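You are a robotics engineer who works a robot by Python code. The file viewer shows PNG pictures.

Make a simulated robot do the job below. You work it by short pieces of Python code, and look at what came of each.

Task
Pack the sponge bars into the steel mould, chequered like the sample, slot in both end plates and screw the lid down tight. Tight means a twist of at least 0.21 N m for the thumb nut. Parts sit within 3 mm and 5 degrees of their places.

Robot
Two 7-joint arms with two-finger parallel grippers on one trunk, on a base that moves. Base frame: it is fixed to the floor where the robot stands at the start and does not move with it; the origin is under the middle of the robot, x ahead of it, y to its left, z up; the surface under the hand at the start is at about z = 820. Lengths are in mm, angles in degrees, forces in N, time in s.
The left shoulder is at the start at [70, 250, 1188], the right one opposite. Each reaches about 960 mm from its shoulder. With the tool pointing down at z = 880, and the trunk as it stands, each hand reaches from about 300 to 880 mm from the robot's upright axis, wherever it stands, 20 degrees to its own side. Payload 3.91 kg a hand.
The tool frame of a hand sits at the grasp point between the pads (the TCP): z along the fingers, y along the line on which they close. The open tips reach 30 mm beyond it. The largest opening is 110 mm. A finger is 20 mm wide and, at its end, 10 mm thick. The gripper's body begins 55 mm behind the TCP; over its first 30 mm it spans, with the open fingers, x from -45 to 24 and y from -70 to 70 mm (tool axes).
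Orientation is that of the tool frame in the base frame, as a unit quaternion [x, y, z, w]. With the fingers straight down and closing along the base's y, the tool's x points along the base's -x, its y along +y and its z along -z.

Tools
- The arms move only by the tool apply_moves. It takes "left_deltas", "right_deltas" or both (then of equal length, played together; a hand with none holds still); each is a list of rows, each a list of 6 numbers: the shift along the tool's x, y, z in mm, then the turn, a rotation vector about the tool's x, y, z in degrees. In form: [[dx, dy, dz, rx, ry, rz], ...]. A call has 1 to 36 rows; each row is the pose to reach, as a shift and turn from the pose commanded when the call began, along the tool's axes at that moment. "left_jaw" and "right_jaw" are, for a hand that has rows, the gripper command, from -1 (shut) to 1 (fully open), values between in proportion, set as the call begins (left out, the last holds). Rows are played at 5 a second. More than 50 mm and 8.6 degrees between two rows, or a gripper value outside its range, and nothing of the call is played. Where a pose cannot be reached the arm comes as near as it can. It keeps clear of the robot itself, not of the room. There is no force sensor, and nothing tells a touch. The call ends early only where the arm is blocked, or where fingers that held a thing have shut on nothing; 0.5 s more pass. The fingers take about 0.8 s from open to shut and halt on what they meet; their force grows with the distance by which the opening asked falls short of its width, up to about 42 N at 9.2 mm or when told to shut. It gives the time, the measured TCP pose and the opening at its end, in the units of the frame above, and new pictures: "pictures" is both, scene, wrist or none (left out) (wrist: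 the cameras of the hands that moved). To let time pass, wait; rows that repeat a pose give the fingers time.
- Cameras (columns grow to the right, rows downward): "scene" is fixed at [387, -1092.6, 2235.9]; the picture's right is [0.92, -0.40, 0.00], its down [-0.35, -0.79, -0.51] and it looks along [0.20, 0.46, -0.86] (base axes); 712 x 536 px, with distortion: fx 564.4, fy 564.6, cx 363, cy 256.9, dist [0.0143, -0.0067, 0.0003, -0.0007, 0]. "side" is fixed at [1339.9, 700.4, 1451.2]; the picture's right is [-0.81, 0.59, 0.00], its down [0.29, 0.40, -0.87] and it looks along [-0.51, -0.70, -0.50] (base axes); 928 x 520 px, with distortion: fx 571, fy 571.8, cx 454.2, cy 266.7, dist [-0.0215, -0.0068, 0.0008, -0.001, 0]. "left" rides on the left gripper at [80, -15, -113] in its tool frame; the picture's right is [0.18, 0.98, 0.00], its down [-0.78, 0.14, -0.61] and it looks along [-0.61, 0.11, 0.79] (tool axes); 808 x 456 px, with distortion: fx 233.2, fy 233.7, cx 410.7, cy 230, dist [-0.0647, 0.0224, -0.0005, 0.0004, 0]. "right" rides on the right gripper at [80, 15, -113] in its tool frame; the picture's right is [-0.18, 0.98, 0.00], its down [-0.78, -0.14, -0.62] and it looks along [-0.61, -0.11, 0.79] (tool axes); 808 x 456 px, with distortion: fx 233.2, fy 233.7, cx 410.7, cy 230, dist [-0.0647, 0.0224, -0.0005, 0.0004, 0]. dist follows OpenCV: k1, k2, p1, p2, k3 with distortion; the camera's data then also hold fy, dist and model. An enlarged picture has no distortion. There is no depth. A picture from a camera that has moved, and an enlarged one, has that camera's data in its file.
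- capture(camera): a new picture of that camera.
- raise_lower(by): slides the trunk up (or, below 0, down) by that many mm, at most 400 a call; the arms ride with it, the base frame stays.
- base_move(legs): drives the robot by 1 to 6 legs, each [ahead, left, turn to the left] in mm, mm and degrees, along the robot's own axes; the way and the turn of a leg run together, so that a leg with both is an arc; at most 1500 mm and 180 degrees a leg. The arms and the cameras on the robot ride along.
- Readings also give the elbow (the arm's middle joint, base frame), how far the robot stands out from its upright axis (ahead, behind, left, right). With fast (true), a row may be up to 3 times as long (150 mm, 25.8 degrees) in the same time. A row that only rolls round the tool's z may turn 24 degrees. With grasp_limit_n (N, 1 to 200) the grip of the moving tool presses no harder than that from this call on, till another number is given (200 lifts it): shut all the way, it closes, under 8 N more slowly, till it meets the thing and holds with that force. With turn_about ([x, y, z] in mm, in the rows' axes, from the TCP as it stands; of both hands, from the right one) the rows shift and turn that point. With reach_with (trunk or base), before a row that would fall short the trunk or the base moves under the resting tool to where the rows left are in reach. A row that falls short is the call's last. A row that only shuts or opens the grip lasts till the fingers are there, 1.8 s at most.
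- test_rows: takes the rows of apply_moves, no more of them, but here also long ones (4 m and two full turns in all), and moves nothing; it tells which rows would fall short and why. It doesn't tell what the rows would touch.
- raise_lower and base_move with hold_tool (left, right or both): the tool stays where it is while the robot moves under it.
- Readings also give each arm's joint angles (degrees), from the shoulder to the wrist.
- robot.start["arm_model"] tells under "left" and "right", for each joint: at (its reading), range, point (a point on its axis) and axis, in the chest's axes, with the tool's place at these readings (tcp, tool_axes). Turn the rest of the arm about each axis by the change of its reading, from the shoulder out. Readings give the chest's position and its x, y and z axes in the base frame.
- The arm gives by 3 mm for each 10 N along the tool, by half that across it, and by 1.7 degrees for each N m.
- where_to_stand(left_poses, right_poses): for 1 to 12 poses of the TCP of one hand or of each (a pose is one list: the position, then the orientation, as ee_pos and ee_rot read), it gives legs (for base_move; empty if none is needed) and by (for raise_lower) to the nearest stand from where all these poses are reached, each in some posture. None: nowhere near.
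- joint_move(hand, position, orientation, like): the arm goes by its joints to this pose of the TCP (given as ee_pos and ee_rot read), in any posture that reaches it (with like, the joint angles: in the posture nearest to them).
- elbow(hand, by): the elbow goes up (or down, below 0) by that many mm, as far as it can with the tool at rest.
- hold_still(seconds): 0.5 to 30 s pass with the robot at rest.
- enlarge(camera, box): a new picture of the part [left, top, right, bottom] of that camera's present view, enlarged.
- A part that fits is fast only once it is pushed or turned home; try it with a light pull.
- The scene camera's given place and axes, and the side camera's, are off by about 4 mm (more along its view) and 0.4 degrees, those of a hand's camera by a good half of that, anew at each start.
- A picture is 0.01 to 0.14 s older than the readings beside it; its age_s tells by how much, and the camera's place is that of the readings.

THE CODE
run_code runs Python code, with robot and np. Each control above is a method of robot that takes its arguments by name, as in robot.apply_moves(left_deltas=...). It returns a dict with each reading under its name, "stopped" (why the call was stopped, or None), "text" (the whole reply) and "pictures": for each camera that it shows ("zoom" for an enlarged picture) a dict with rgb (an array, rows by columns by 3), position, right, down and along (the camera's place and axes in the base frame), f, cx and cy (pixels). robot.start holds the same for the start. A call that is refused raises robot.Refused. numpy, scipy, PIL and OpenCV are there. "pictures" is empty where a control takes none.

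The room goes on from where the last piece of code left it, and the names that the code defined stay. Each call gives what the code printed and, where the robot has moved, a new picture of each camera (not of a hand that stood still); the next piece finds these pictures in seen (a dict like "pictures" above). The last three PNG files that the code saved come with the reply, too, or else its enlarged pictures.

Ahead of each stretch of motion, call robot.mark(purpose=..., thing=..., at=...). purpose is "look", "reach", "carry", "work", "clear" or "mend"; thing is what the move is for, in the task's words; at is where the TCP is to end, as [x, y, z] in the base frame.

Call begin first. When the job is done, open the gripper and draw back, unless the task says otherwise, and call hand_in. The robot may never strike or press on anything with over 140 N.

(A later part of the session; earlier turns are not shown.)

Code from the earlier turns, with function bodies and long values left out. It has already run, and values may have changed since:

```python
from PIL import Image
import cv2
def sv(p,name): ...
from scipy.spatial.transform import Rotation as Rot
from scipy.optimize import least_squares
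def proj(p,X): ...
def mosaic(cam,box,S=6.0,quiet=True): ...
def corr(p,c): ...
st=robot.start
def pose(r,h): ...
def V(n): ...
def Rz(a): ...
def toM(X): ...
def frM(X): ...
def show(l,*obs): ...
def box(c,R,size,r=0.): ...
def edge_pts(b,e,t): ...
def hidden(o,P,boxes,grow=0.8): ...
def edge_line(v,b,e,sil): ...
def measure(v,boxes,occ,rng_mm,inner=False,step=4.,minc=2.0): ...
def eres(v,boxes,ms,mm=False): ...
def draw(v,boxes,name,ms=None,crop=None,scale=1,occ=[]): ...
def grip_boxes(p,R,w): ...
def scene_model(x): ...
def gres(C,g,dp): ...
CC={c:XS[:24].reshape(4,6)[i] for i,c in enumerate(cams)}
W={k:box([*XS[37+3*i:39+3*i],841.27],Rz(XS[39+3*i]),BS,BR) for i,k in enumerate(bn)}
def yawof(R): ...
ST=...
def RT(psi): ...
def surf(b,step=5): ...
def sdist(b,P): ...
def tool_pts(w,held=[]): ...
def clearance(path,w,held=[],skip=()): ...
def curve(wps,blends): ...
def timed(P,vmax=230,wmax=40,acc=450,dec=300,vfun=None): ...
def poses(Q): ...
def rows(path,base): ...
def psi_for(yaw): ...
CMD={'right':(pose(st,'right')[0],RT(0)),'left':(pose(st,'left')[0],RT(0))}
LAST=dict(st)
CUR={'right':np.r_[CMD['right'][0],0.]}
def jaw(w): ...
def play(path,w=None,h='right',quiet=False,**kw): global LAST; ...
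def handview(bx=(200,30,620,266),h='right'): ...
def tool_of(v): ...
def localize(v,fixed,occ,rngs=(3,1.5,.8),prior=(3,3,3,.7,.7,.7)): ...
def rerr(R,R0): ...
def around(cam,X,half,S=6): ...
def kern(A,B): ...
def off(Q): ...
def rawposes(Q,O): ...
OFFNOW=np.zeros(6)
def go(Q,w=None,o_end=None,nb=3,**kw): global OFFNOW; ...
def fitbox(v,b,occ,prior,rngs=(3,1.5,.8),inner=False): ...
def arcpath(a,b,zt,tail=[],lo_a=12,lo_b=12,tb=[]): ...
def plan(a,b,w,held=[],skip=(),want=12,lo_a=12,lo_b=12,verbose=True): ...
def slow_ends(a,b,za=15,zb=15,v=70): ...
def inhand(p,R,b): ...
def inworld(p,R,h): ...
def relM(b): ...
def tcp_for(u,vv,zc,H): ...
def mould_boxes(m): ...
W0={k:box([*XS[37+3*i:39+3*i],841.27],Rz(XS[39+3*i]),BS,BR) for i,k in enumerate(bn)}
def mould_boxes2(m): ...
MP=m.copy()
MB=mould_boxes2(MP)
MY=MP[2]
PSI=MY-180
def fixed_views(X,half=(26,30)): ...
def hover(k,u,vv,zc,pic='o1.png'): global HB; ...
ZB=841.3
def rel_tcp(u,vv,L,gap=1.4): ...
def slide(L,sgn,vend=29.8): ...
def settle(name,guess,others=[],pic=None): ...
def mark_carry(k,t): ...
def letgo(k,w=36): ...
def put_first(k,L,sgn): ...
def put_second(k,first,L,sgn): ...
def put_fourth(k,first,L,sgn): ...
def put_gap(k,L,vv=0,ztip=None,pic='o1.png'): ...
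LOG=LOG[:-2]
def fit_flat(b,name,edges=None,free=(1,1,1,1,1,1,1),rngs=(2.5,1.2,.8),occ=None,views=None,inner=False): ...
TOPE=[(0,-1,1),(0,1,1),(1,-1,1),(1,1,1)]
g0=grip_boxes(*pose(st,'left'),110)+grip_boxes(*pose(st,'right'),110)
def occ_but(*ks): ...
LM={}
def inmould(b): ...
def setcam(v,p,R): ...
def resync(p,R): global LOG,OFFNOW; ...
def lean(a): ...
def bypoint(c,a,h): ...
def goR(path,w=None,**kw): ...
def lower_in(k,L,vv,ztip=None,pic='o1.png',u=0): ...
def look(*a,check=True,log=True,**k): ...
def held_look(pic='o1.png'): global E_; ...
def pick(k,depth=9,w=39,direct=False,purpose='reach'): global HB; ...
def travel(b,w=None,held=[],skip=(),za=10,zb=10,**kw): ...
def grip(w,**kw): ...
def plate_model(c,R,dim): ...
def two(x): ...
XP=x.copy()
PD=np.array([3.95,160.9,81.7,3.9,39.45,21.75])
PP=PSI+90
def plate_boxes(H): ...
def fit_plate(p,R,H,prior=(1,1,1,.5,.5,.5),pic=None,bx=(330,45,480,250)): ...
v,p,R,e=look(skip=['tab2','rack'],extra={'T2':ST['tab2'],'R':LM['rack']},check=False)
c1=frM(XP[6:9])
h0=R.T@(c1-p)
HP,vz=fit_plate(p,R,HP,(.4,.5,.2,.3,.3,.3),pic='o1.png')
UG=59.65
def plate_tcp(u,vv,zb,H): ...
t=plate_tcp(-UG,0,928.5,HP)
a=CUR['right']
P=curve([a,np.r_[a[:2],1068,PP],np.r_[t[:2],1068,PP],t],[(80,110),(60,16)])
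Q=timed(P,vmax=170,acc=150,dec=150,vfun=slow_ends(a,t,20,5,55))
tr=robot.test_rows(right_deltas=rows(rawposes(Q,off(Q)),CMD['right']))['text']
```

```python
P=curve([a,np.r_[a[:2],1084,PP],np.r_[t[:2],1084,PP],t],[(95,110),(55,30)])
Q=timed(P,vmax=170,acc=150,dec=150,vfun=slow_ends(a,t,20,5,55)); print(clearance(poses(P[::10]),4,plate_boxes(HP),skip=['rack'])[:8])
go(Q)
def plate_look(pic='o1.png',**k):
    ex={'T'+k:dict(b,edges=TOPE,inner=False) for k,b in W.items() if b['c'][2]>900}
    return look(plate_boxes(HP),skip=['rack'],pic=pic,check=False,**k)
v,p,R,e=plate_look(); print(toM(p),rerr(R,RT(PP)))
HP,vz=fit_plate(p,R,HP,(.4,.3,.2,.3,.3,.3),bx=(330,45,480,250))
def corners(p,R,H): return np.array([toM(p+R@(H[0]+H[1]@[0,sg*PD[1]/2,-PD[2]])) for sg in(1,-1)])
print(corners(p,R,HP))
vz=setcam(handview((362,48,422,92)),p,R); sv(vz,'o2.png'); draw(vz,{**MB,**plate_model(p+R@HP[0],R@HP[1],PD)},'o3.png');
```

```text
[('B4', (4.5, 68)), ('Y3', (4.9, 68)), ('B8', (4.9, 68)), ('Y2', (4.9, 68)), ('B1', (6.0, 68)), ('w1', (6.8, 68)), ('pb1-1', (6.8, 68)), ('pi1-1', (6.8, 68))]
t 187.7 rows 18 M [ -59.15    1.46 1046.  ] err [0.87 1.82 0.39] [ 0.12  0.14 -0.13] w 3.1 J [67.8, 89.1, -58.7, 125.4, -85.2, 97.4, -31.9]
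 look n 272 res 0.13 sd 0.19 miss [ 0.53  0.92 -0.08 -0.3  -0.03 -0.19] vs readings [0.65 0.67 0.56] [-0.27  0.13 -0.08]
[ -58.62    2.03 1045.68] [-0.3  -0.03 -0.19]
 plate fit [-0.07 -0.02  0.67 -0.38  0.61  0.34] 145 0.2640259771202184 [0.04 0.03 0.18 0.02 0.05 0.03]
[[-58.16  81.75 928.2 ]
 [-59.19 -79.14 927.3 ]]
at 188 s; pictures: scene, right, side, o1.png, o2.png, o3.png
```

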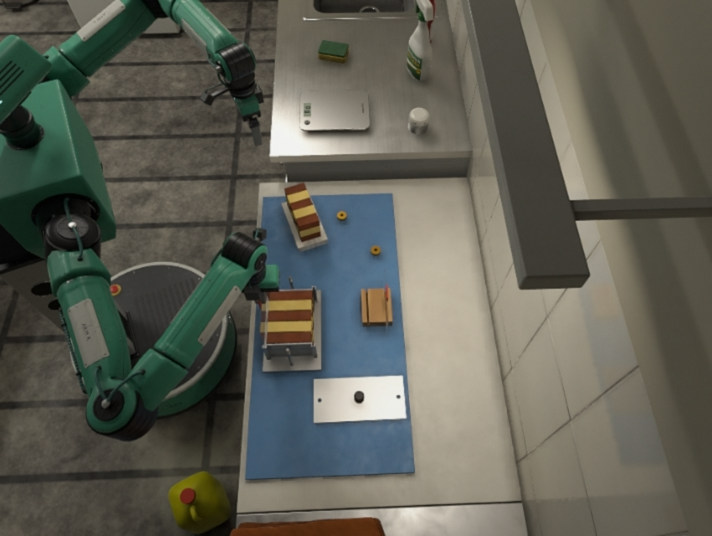

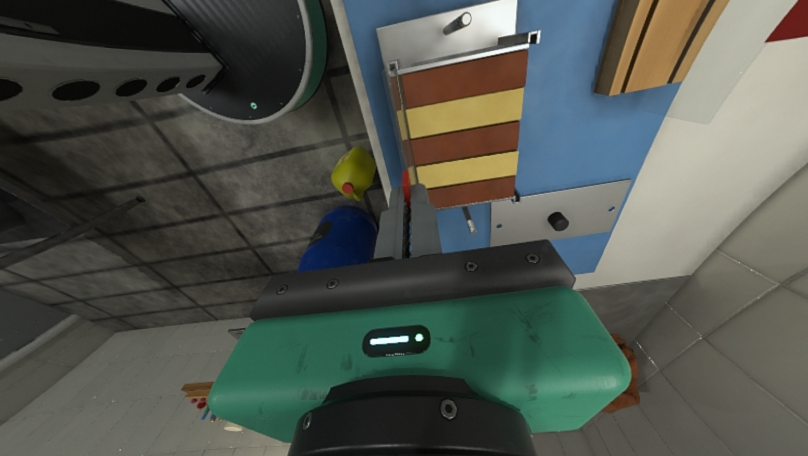

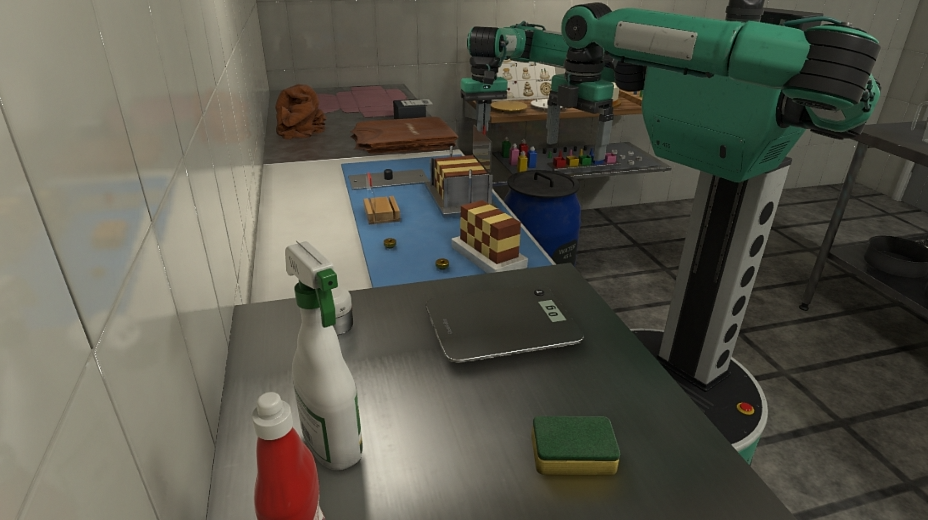

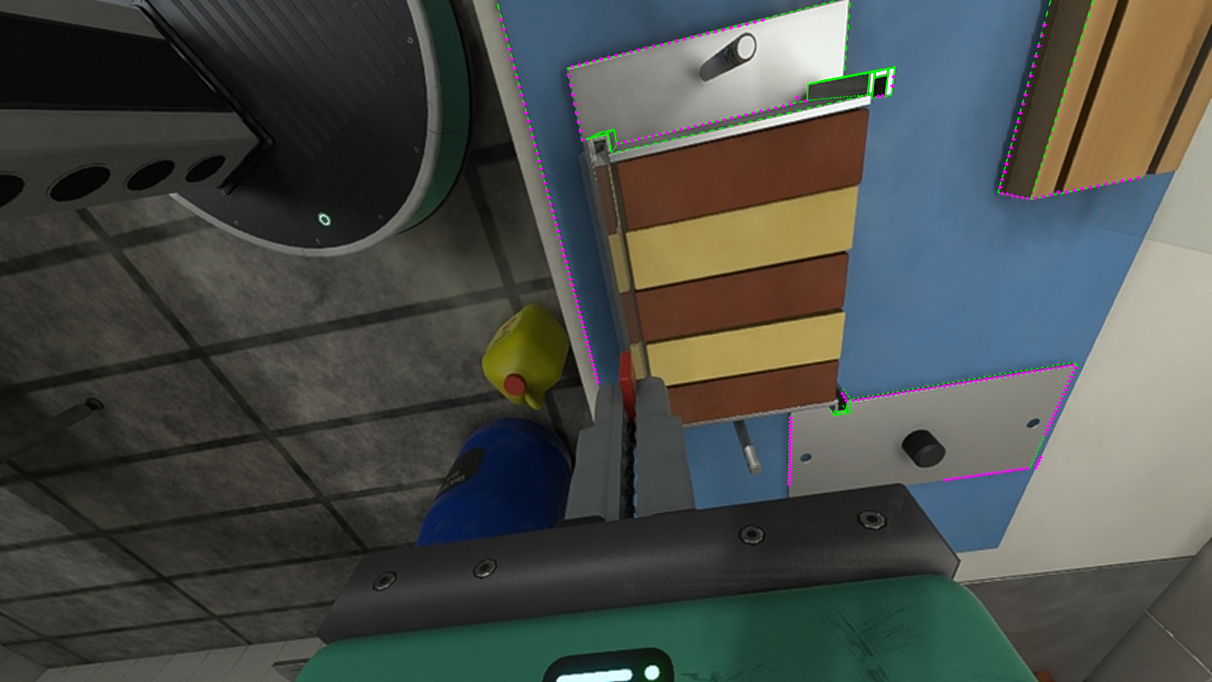

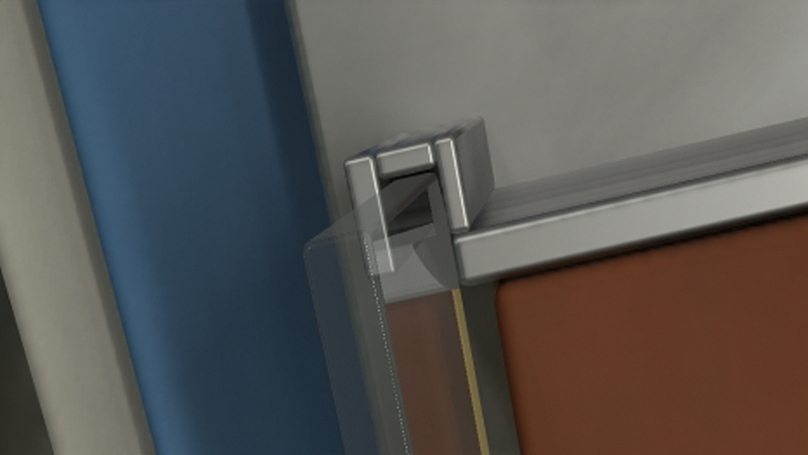

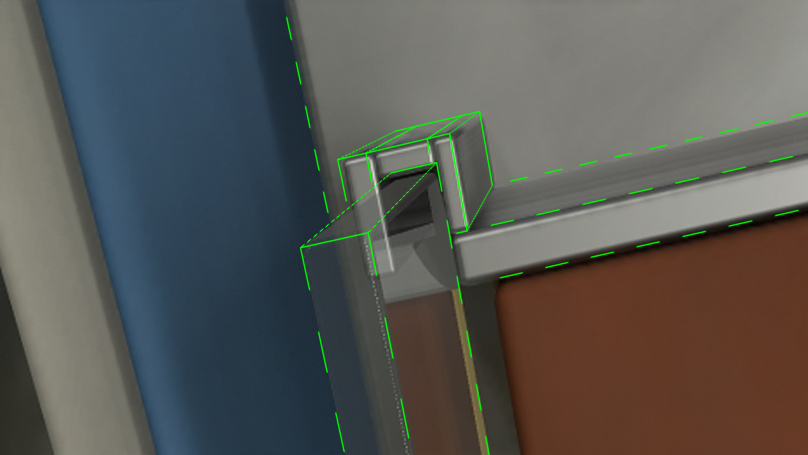

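```python
def enh(im,lo=2,hi=98):
    a,b=np.percentile(im,[lo,hi]); return ((im.astype(float)-a)/(b-a)*255).clip(0,255).astype(np.uint8)
def mould3():
    m=MP.copy(); m[4:]=[922.7,72.45,56.95,74.5,114,3.95,5.0,2.5,74.45,83.35,13,80.9]; B=mould_boxes2(m)
    for s_ in(-1,1):
        for t_ in(-1,1): B['pi%d%d'%(s_,t_)]=box(frM([t_*55.7,s_*79.9,882]),Rz(MY),[2.5,6.95,81.4],.3)
    for k in B:
        if k[0]=='p': B[k]['r']=.5
    return B
MB=mould3(); UG=59.45
vz=setcam(handview((378,56,410,78)),p,R); Image.fromarray(enh(vz['rgb'])).save('o1.png'); VZ=vz
def crop_around(v,X,mm,out=700):
    c=proj(v,X)[0]; ppm=v['f']/((X-v['position'])@v['along']); s=out/(2*mm*ppm); M=np.array([[s,0,out/2-s*c[0]],[0,s,out/2-s*c[1]]])
    return dict(v,rgb=cv2.warpAffine(v['rgb'],M,(out,out),flags=cv2.INTER_CUBIC),f=v['f']*s,cx=v['cx']*s+M[0,2],cy=v['cy']*s+M[1,2])
def pair(cam,X,mm,boxes,name,half=14,out=600):
    q=crop_around(corr(around(cam,X,half),CC[cam]),X,mm,out); q['rgb']=enh(q['rgb']); Image.fromarray(np.hstack([q['rgb'],draw(q,boxes,None)])).save(name); return q
PB=plate_model(p+R@HP[0],R@HP[1],PD)
qs=pair('scene',frM([-UG,-80,926]),16,{**MB,**PB},'o2.png'); qd=pair('side',frM([-UG,80,926]),16,{**MB,**PB},'o3.png')
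```

```text
at 188 s; pictures: o1.png, o2.png, o3.png
```

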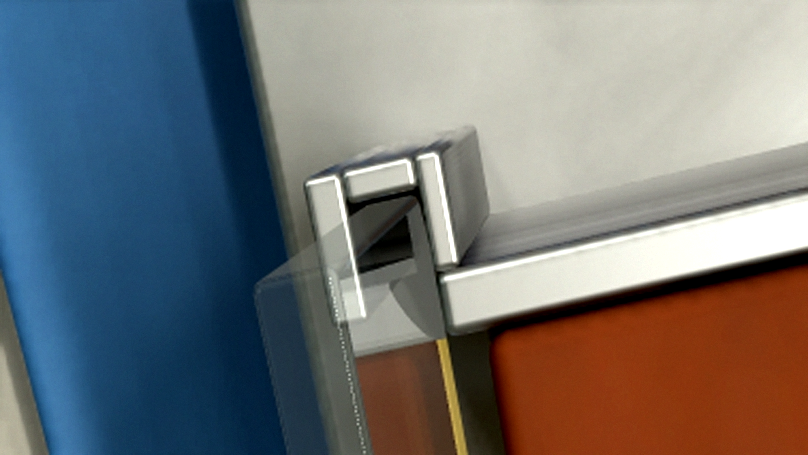

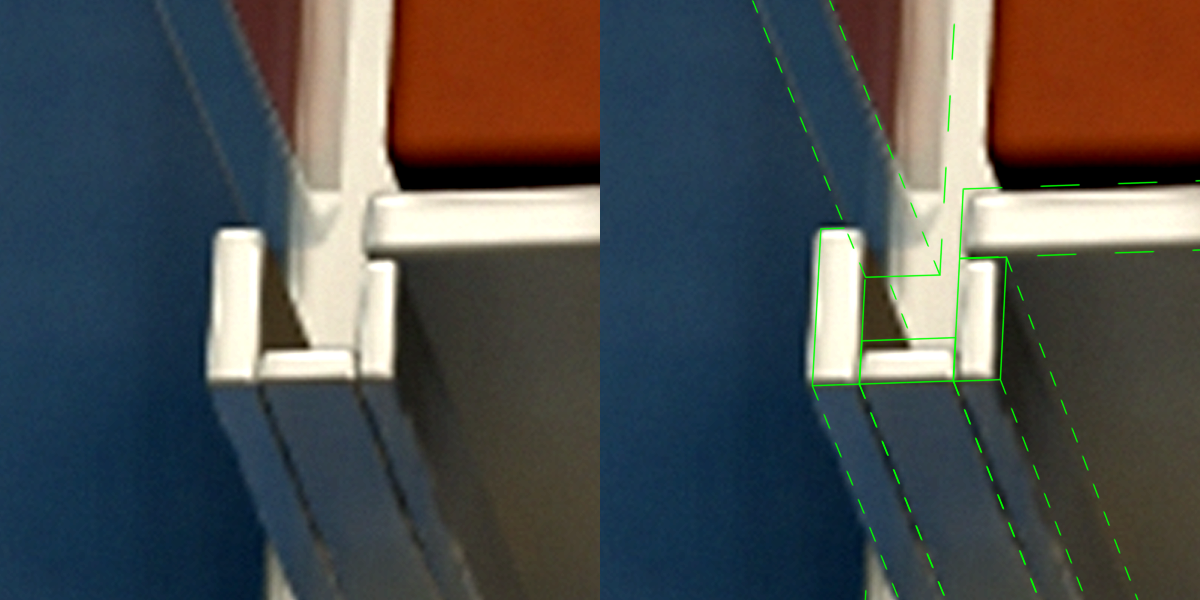

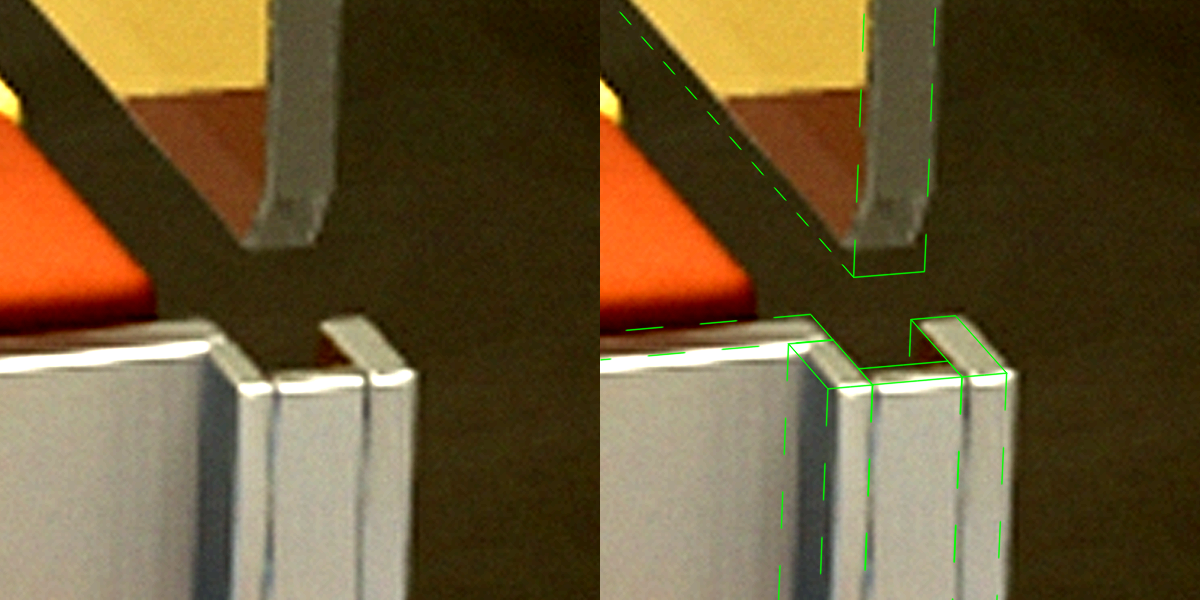

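```python
def nudge(steps,w=None,**kw):
    a=CUR['right'].copy(); return go([a+np.r_[Rz(MY)@np.array(s_[:3],float),s_[3]] for s_ in steps],w,o_end=OFFNOW,nb=1,**kw)
def plate_state(sg):
    global HP
    v,p,R,e=plate_look(None,log=False); print(' tcp',toM(p),rerr(R,RT(PP)),'wanted',toM(CUR['right'][:3])); print(corners(p,R,HP))
    PB=plate_model(p+R@HP[0],R@HP[1],PD); X=frM([sg*UG,80,923]); c=proj(setcam(st['pictures']['right'],p,R),X)[0].astype(int)
    q=crop_around(setcam(handview((int(c[0])-30,int(c[1])-28,int(c[0])+30,int(c[1])+28)),p,R),X,16,600); q['rgb']=enh(q['rgb']); Image.fromarray(np.hstack([q['rgb'],draw(q,{**MB,**PB},None)])).save('o1.png')
    pair('scene',frM([sg*UG,-80,926]),16,{**MB,**PB},'o2.png'); pair('side',frM([sg*UG,80,926]),16,{**MB,**PB},'o3.png')
    return p,R
nudge([(-.7,-1.1,z,.23) for z in(-1,-2.2,-3.5,-5,-6.3,-7.5)])
p,R=plate_state(-1)
```

```text
t 189.5 rows 6 M [ -59.11    0.82 1037.5 ] err [ 1.73  1.99 -0.61] [0.28 0.11 0.06] w 3.1 J [67.0, 89.4, -59.3, 125.5, -85.9, 96.2, -32.6]
 look n 258 res 0.15 sd 0.30 miss [ 0.18  0.88 -0.46 -0.27 -0.03  0.09] vs readings [-0.34  0.71  0.62] [-0.4   0.16  0.01]
 tcp [ -59.64    0.76 1037.8 ] [-0.27 -0.03  0.32] wanted [ -59.48   -0.12 1038.26]
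[[-59.9   80.53 920.35]
 [-59.51 -80.37 919.39]]
at 190 s; pictures: scene, right, side, o1.png, o2.png, o3.png
```

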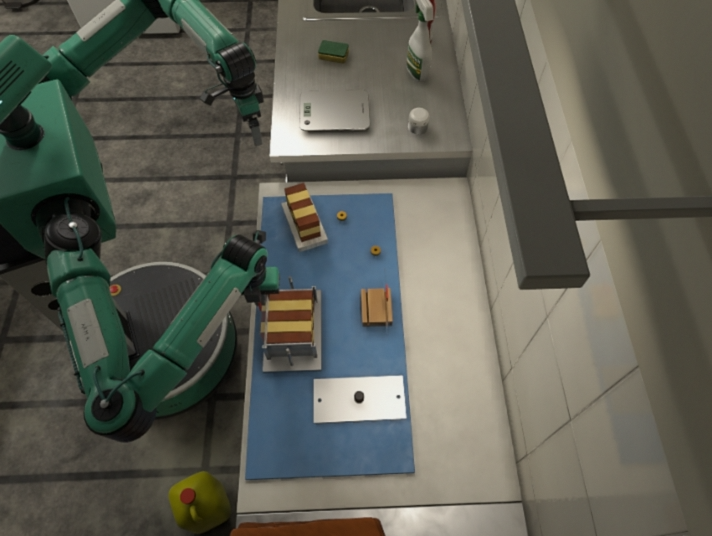

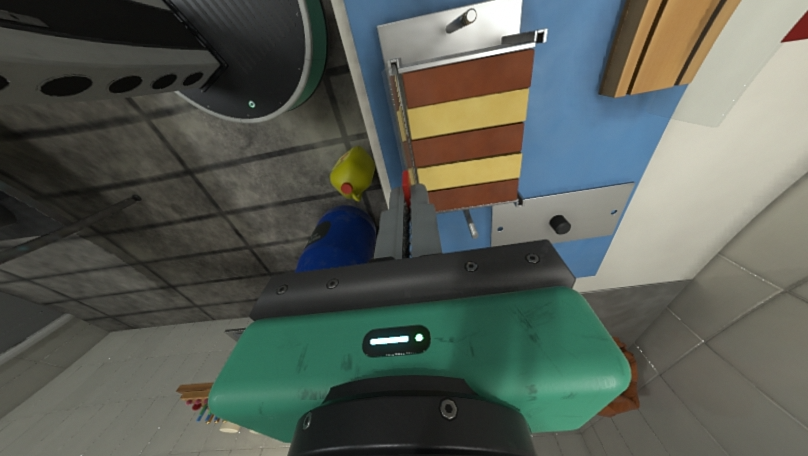

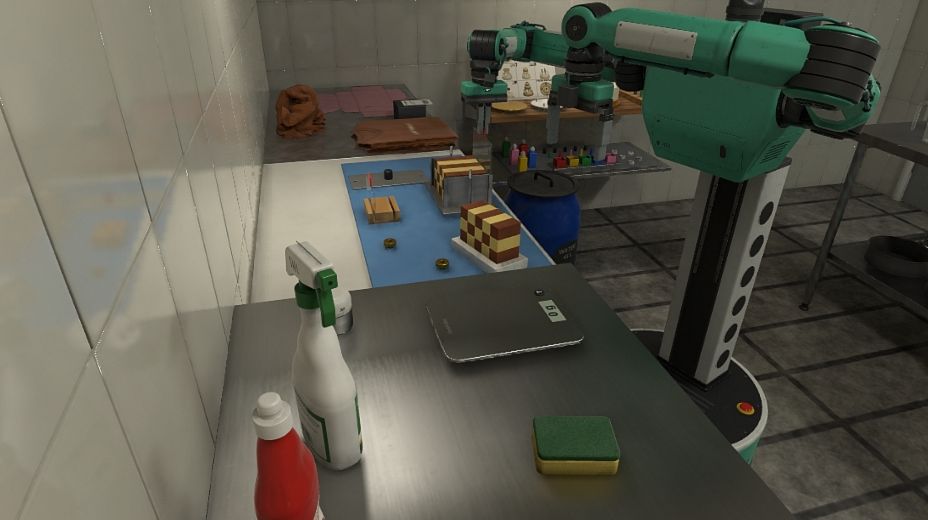

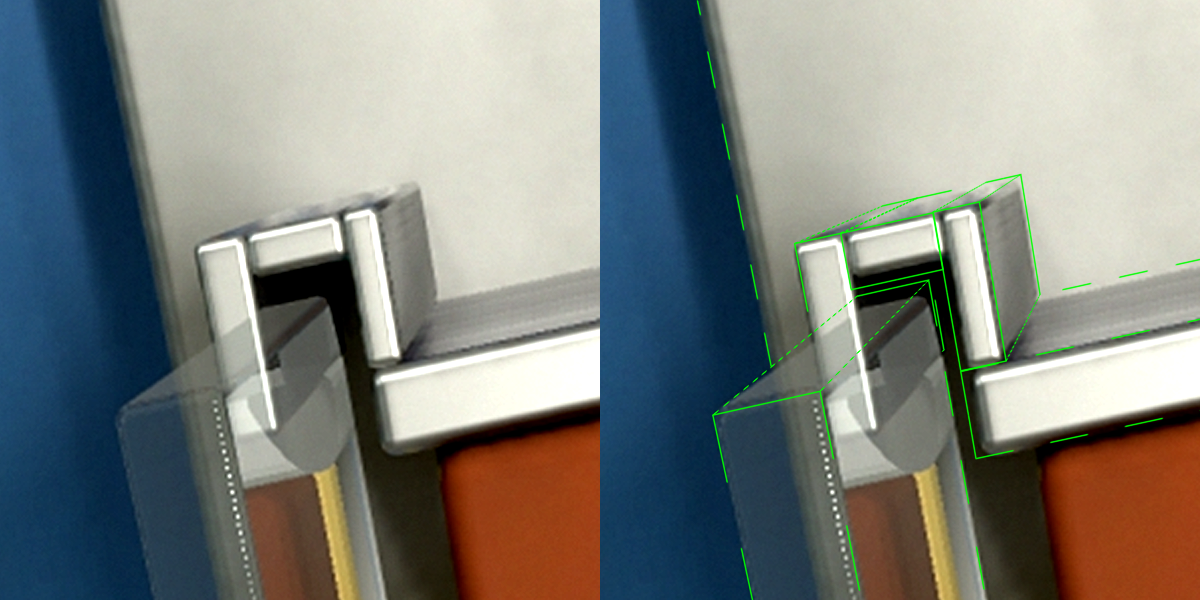

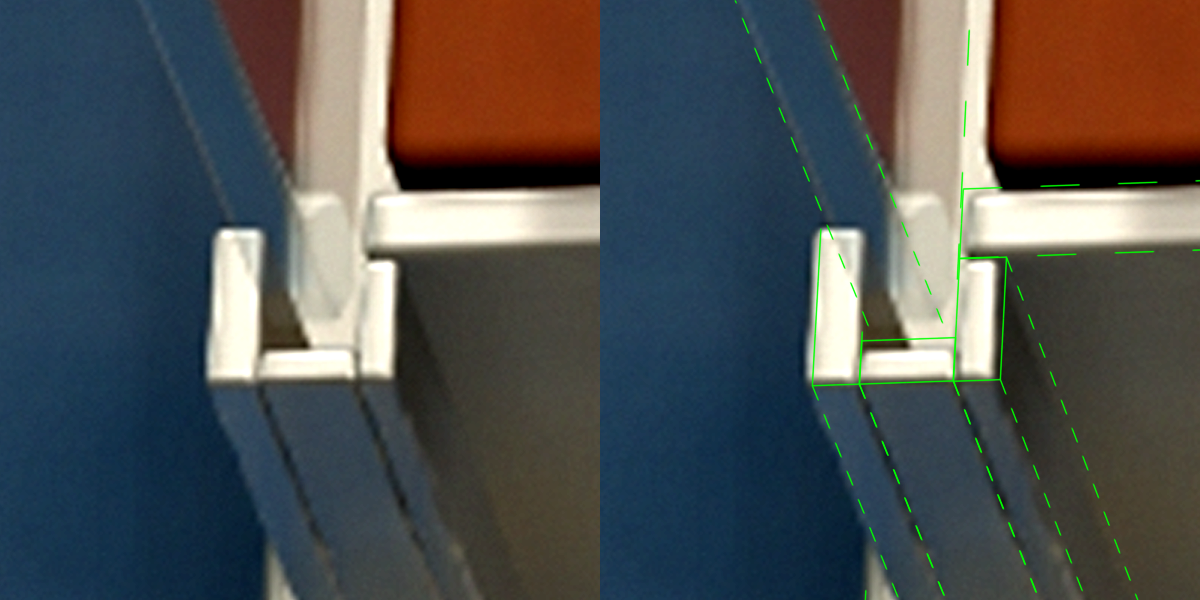

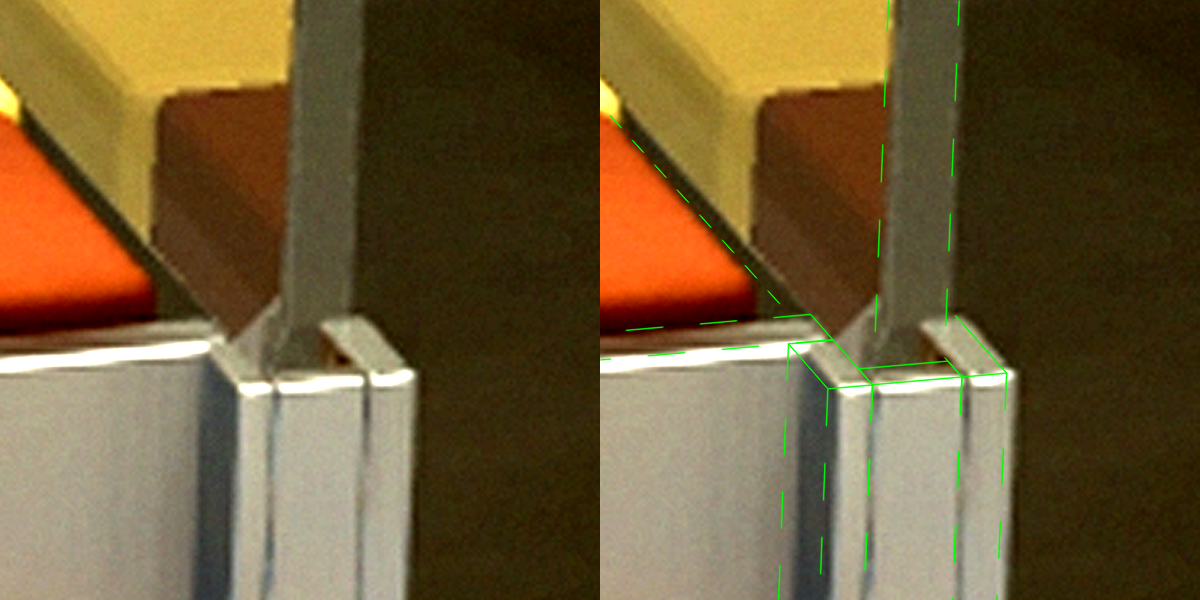

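```python
nudge([(.15,0,-z,-.1) for z in(2,6,13,23,35,47,59,68,74,77.5,79.5,80.3)])
p,R=plate_state(-1)
sv(around('side',frM([-30,40,925]),26),'o2.png')
```

```text
t 192.1 rows 12 M [-58.57  -0.57 959.6 ] err [1.59 0.54 1.79] [0.21 0.2  0.15] w 3.1 J [59.1, 89.6, -65.0, 125.5, -93.9, 85.1, -32.8]
 look n 162 res 0.17 sd 0.17 miss [ 0.88  0.02  2.65  0.05  0.4  -0.22] vs readings [0.88 0.26 1.87] [-0.02  0.49 -0.39]
 tcp [-58.52   0.22 960.61] [ 0.05  0.4  -0.09] wanted [-59.33  -0.12 957.96]
[[-59.27  80.28 843.37]
 [-60.04 -80.61 842.01]]
at 192 s; pictures: scene, right, side, o1.png, o3.png, o2.png
```

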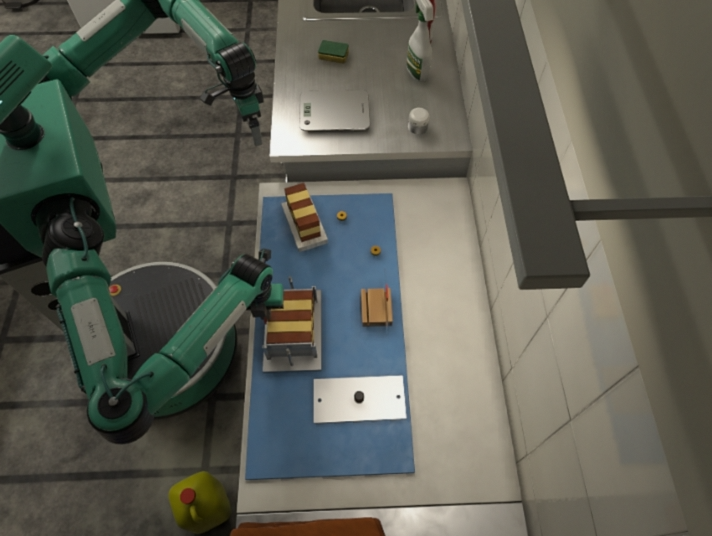

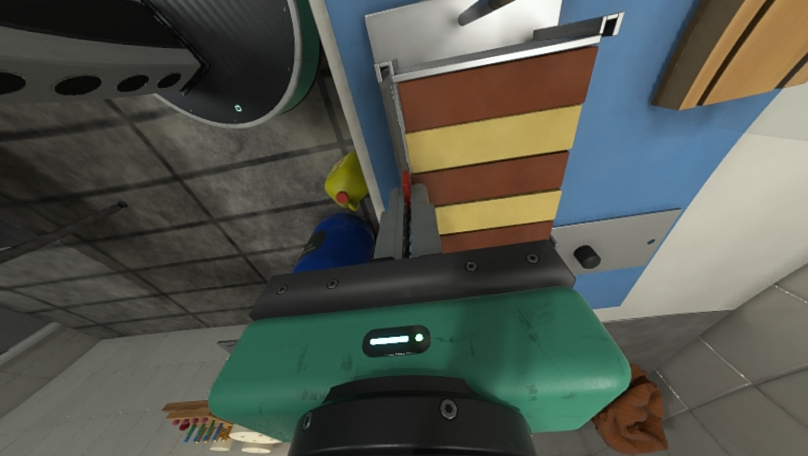

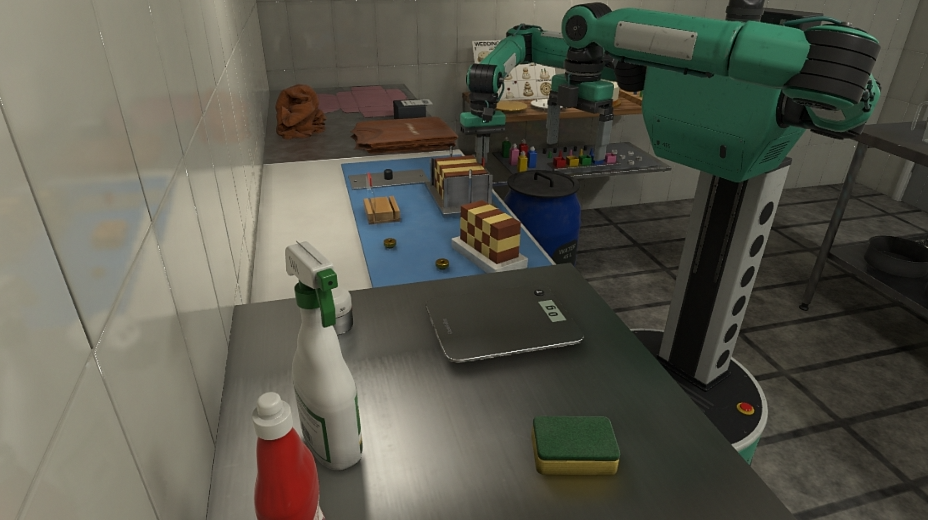

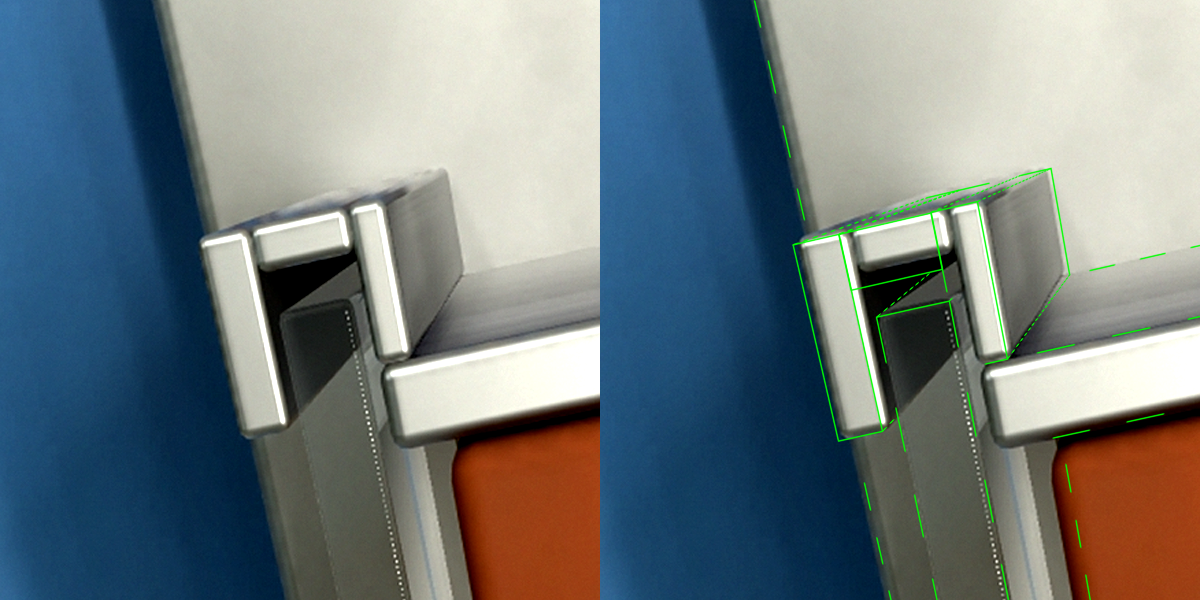

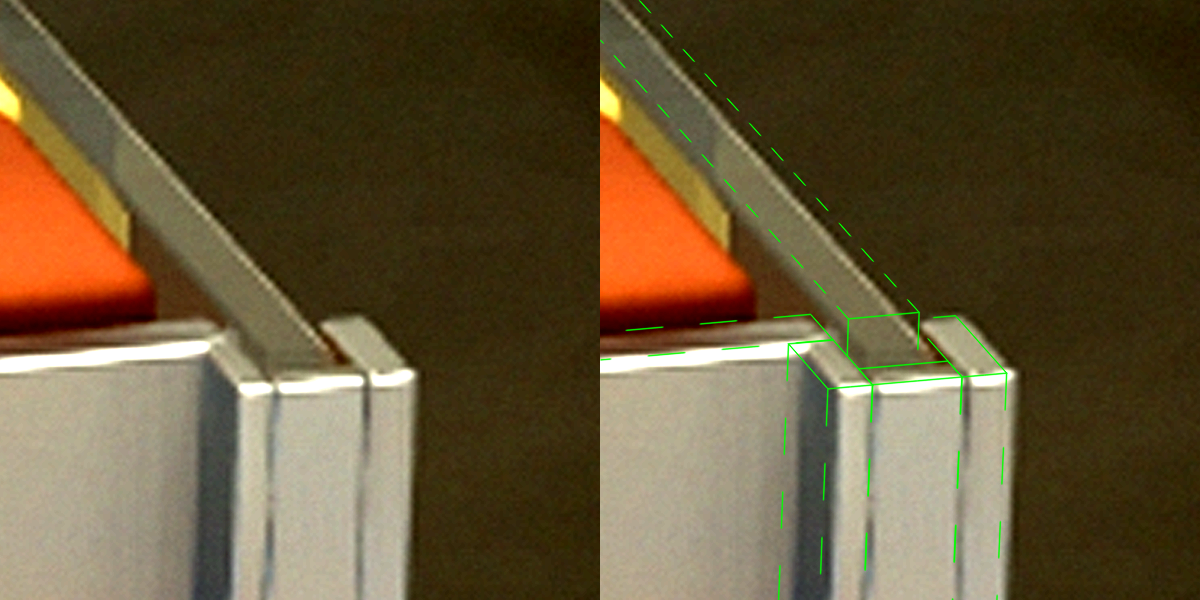

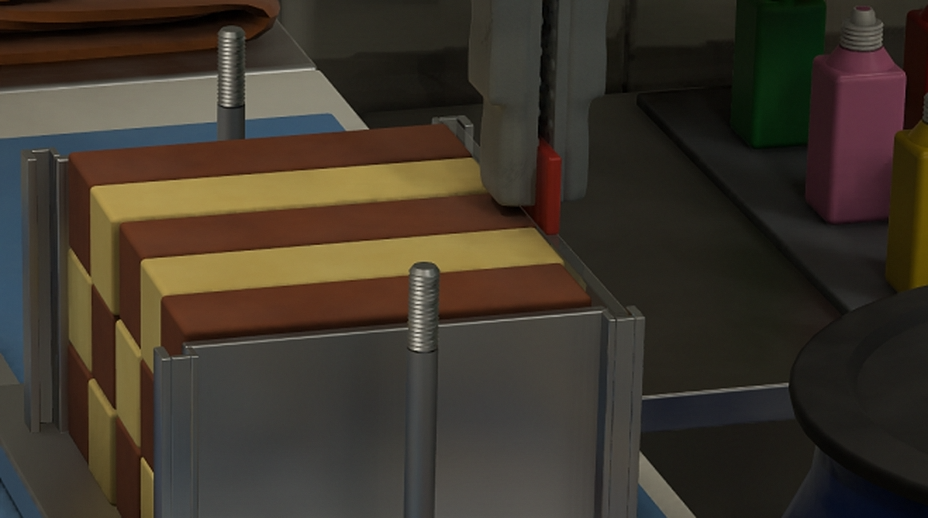

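```python
robot.mark(purpose='clear',thing='end plate',at=CUR['right'][:3].round(1).tolist()); grip(22)
m1=plate_model(frM([-UG,0,ZB+81.7]),Rz(MY),PD); ST['pl1'],ST['tab1']=m1['pl'],m1['tab']
t=np.r_[frM([249.7,54.9,952.6]),PP]
robot.mark(purpose='reach',thing='end plate',at=t[:3].round(1).tolist())
travel(t,22,lo_a=22,lo_b=25)
v,p,R,e=look(skip=['tab2','rack'],extra={'T2':ST['tab2']},pic='o1.png',check=False); print(toM(p),rerr(R,RT(PP)))
assert np.abs(p-t[:3]).max()<3
go([t],0,o_end=np.r_[e[:3],OFFNOW[3:5],e[5]],nb=1,grasp_limit_n=35); assert 2<LAST['right_grip_width']<5
v,p,R,e=look(skip=['rack'],check=False); print(toM(p),rerr(R,RT(PP)))
h0=R.T@(frM(XP[12:15])-p); print(h0); h0[1]=-.25
HP1=HP; HP=(h0,RT(PP).T@Rz(MY)); del ST['pl2'],ST['tab2']
HP,vz=fit_plate(p,R,HP,(.4,.3,.1,.3,.15,.3),pic='o2.png'); print(HP[0])
```

```text
t 192.9 rows 1 M [-58.96   1.53 957.  ] err [ 1.99  2.64 -0.81] [-0.01 -0.09  0.15] w 21.8 J [58.9, 89.8, -65.1, 125.9, -94.3, 84.7, -32.6]
 arc 1005 0 [('B4', (2.7, 0)), ('Y2', (6.2, 0)), ('Y3', (6.5, 0)), ('tab1', (8.9, 0))]
t 195.7 rows 12 M [250.24  56.11 953.8 ] err [2.17 1.45 0.22] [0.11 0.21 0.01] w 21.8 J [75.3, 48.7, -67.5, 58.6, -104.4, 94.5, -60.9]
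 look n 189 res 0.15 sd 0.31 miss [-0.27  0.79  3.1  -0.35 -0.12 -0.2 ] vs readings [-0.48 -0.39  2.36] [-0.32 -0.38 -0.18]
[249.16  55.54 955.7 ] [-0.35 -0.12 -0.2 ]
Traceback (most recent call last):
  File "code56", line 8, in <module>
    assert np.abs(p-t[:3]).max()<3
           ^^^^^^^^^^^^^^^^^^^^^^^
AssertionError
at 196 s; pictures: scene, right, side, o1.png
```

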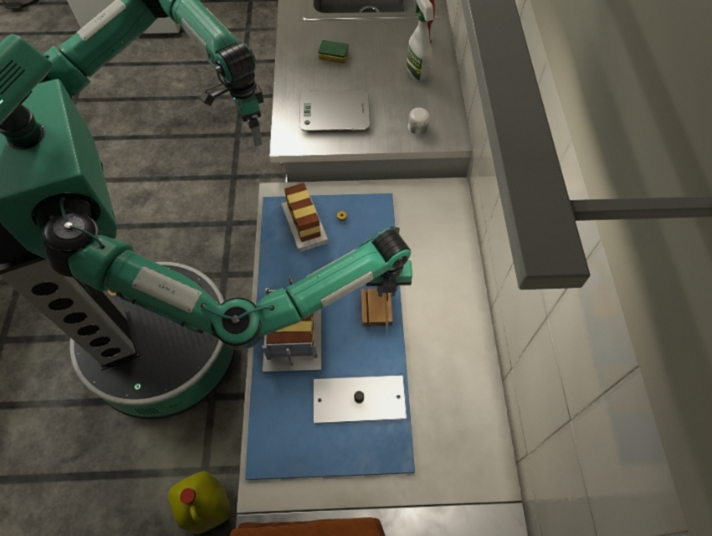

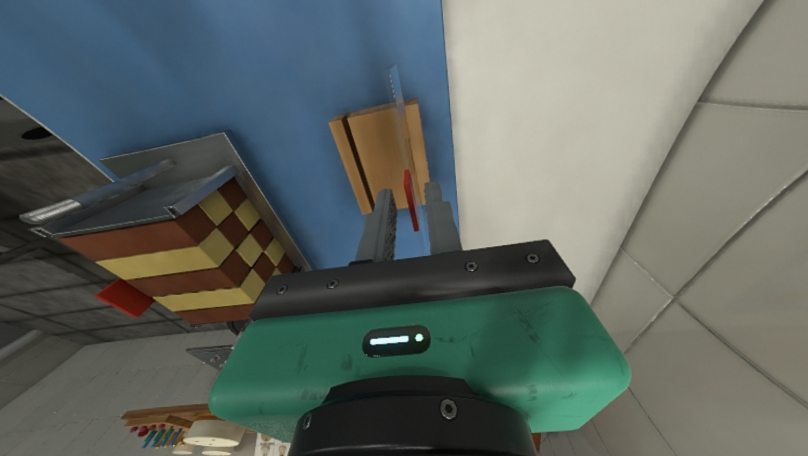

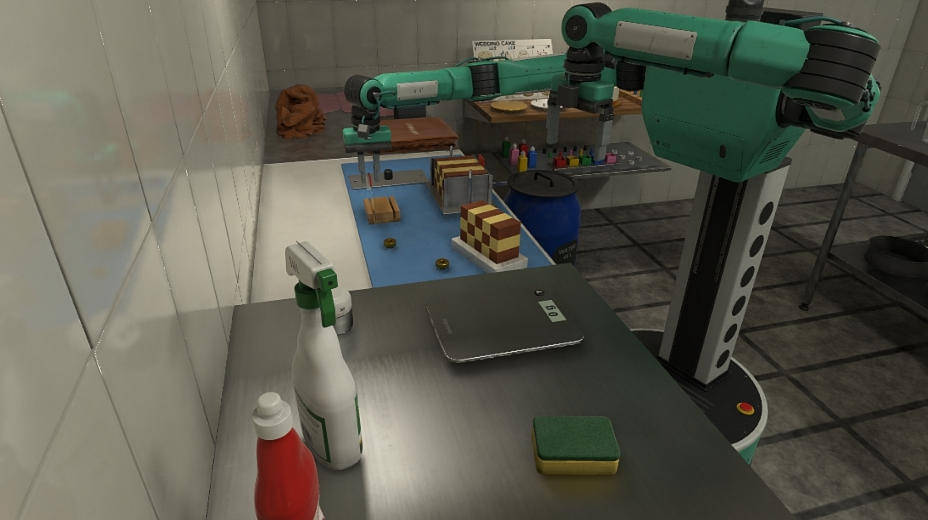

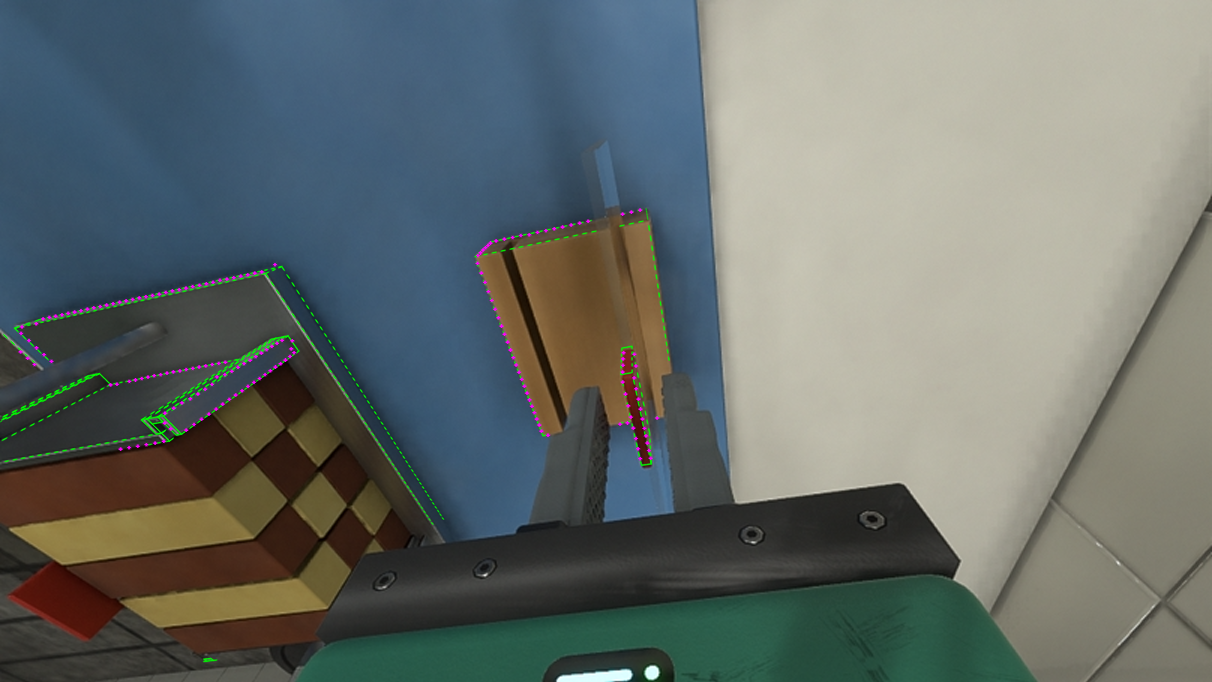

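```python
LOG.pop()
nudge([(.2,0,-1.2,0)],0,grasp_limit_n=35); assert 2<LAST['right_grip_width']<5
v,p,R,e=look(skip=['rack'],check=False,log=False); print(toM(p),rerr(R,RT(PP)))
pm=(p+pose(LAST,'right')[0])/2
h0=R.T@(frM(XP[12:15])-pm); print(h0); h0[1]=-.28
HP1=HP; HP=(h0,RT(PP).T@Rz(MY)); del ST['pl2'],ST['tab2']
HP,vz=fit_plate(p,R,HP,(.4,.3,.1,.3,.15,.3)); print(HP[0])
HP=(HP[0],Rot.from_rotvec(np.radians([0.04,0,.15])).as_matrix()@RT(PP).T@Rz(MY))
t=plate_tcp(UG,0,928.5,HP); t[3]+=.15; a=CUR['right']
robot.mark(purpose='carry',thing='end plate',at=plate_tcp(UG,0,ZB,HP)[:3].round(1).tolist())
P=curve([a,np.r_[a[:2],1072,PP],np.r_[t[:2],1072,t[3]],t],[(85,100),(40,20)])
Q=timed(P,vmax=170,acc=150,dec=150,vfun=slow_ends(a,t,20,5,55)); c=clearance(poses(P[::10]),4,plate_boxes(HP),skip=['rack']); print(len(P[::10]),c[:8])
assert all(d>8 or i>len(P[::10])-6 for k,(d,i) in c)
go(Q)
v,p,R,e=plate_look(None)
HP,vz=fit_plate(p,R,HP,(.4,.3,.1,.3,.1,.3))
p,R=plate_state(1)
```

```text
t 196.5 rows 1 M [250.26  56.33 951.9 ] err [ 2.09  1.73 -0.48] [-0.08  0.08 -0.08] w 3.0 J [75.1, 48.8, -67.5, 58.7, -104.5, 94.3, -60.9]
 look n 164 res 0.16 sd 0.32 miss [-0.58  0.52  3.12 -0.46 -0.35 -0.16] vs readings [-1.53 -0.4   3.53] [-0.23 -0.47 -0.05]
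[249.17  55.18 954.52] [-0.46 -0.35 -0.16]
[-0.64 -0.31 36.36]
 plate fit [ 0.44  0.25 -1.2  -0.4   0.34 -0.07] 146 0.2475077949165024 [0.02 0.03 0.19 0.02 0.03 0.03]
[-0.21 -0.03 35.17]
60 [('B1', (7.2, 59)), ('Y3', (7.6, 59)), ('B8', (7.6, 59)), ('Y2', (7.6, 59)), ('B4', (8.1, 59)), ('po-11', (9.7, 59)), ('po11', (9.7, 59)), ('pb11', (9.7, 59))]
t 200.0 rows 16 M [  59.4     1.71 1045.9 ] err [1.86 2.9  0.33] [ 0.15 -0.01  0.2 ] w 2.9 J [72.5, 76.6, -61.7, 104.3, -91.4, 101.5, -42.3]
 look n 352 res 0.15 sd 0.17 miss [-1.77  2.18  0.69 -0.22 -0.51  0.27] vs readings [-0.98  0.74  0.45] [-0.35 -0.32 -0.04]
 plate fit [ 0.01 -0.25  0.03  0.83  0.07 -0.01] 135 0.34152493594416933 [0.02 0.03 0.1  0.03 0.03 0.04]
 look n 355 res 0.15 sd 0.17 miss [-1.69  2.16  0.71 -0.22 -0.5   0.28] vs readings [-0.9   0.72  0.47] [-0.35 -0.31 -0.04]
 tcp [  57.17    1.59 1046.07] [-0.22 -0.5   0.43] wanted [  59.54    0.2  1045.37]
[[ 56.34  81.89 929.23]
 [ 57.15 -79.01 929.11]]
at 200 s; pictures: scene, right, side, o1.png, o2.png, o3.png
```

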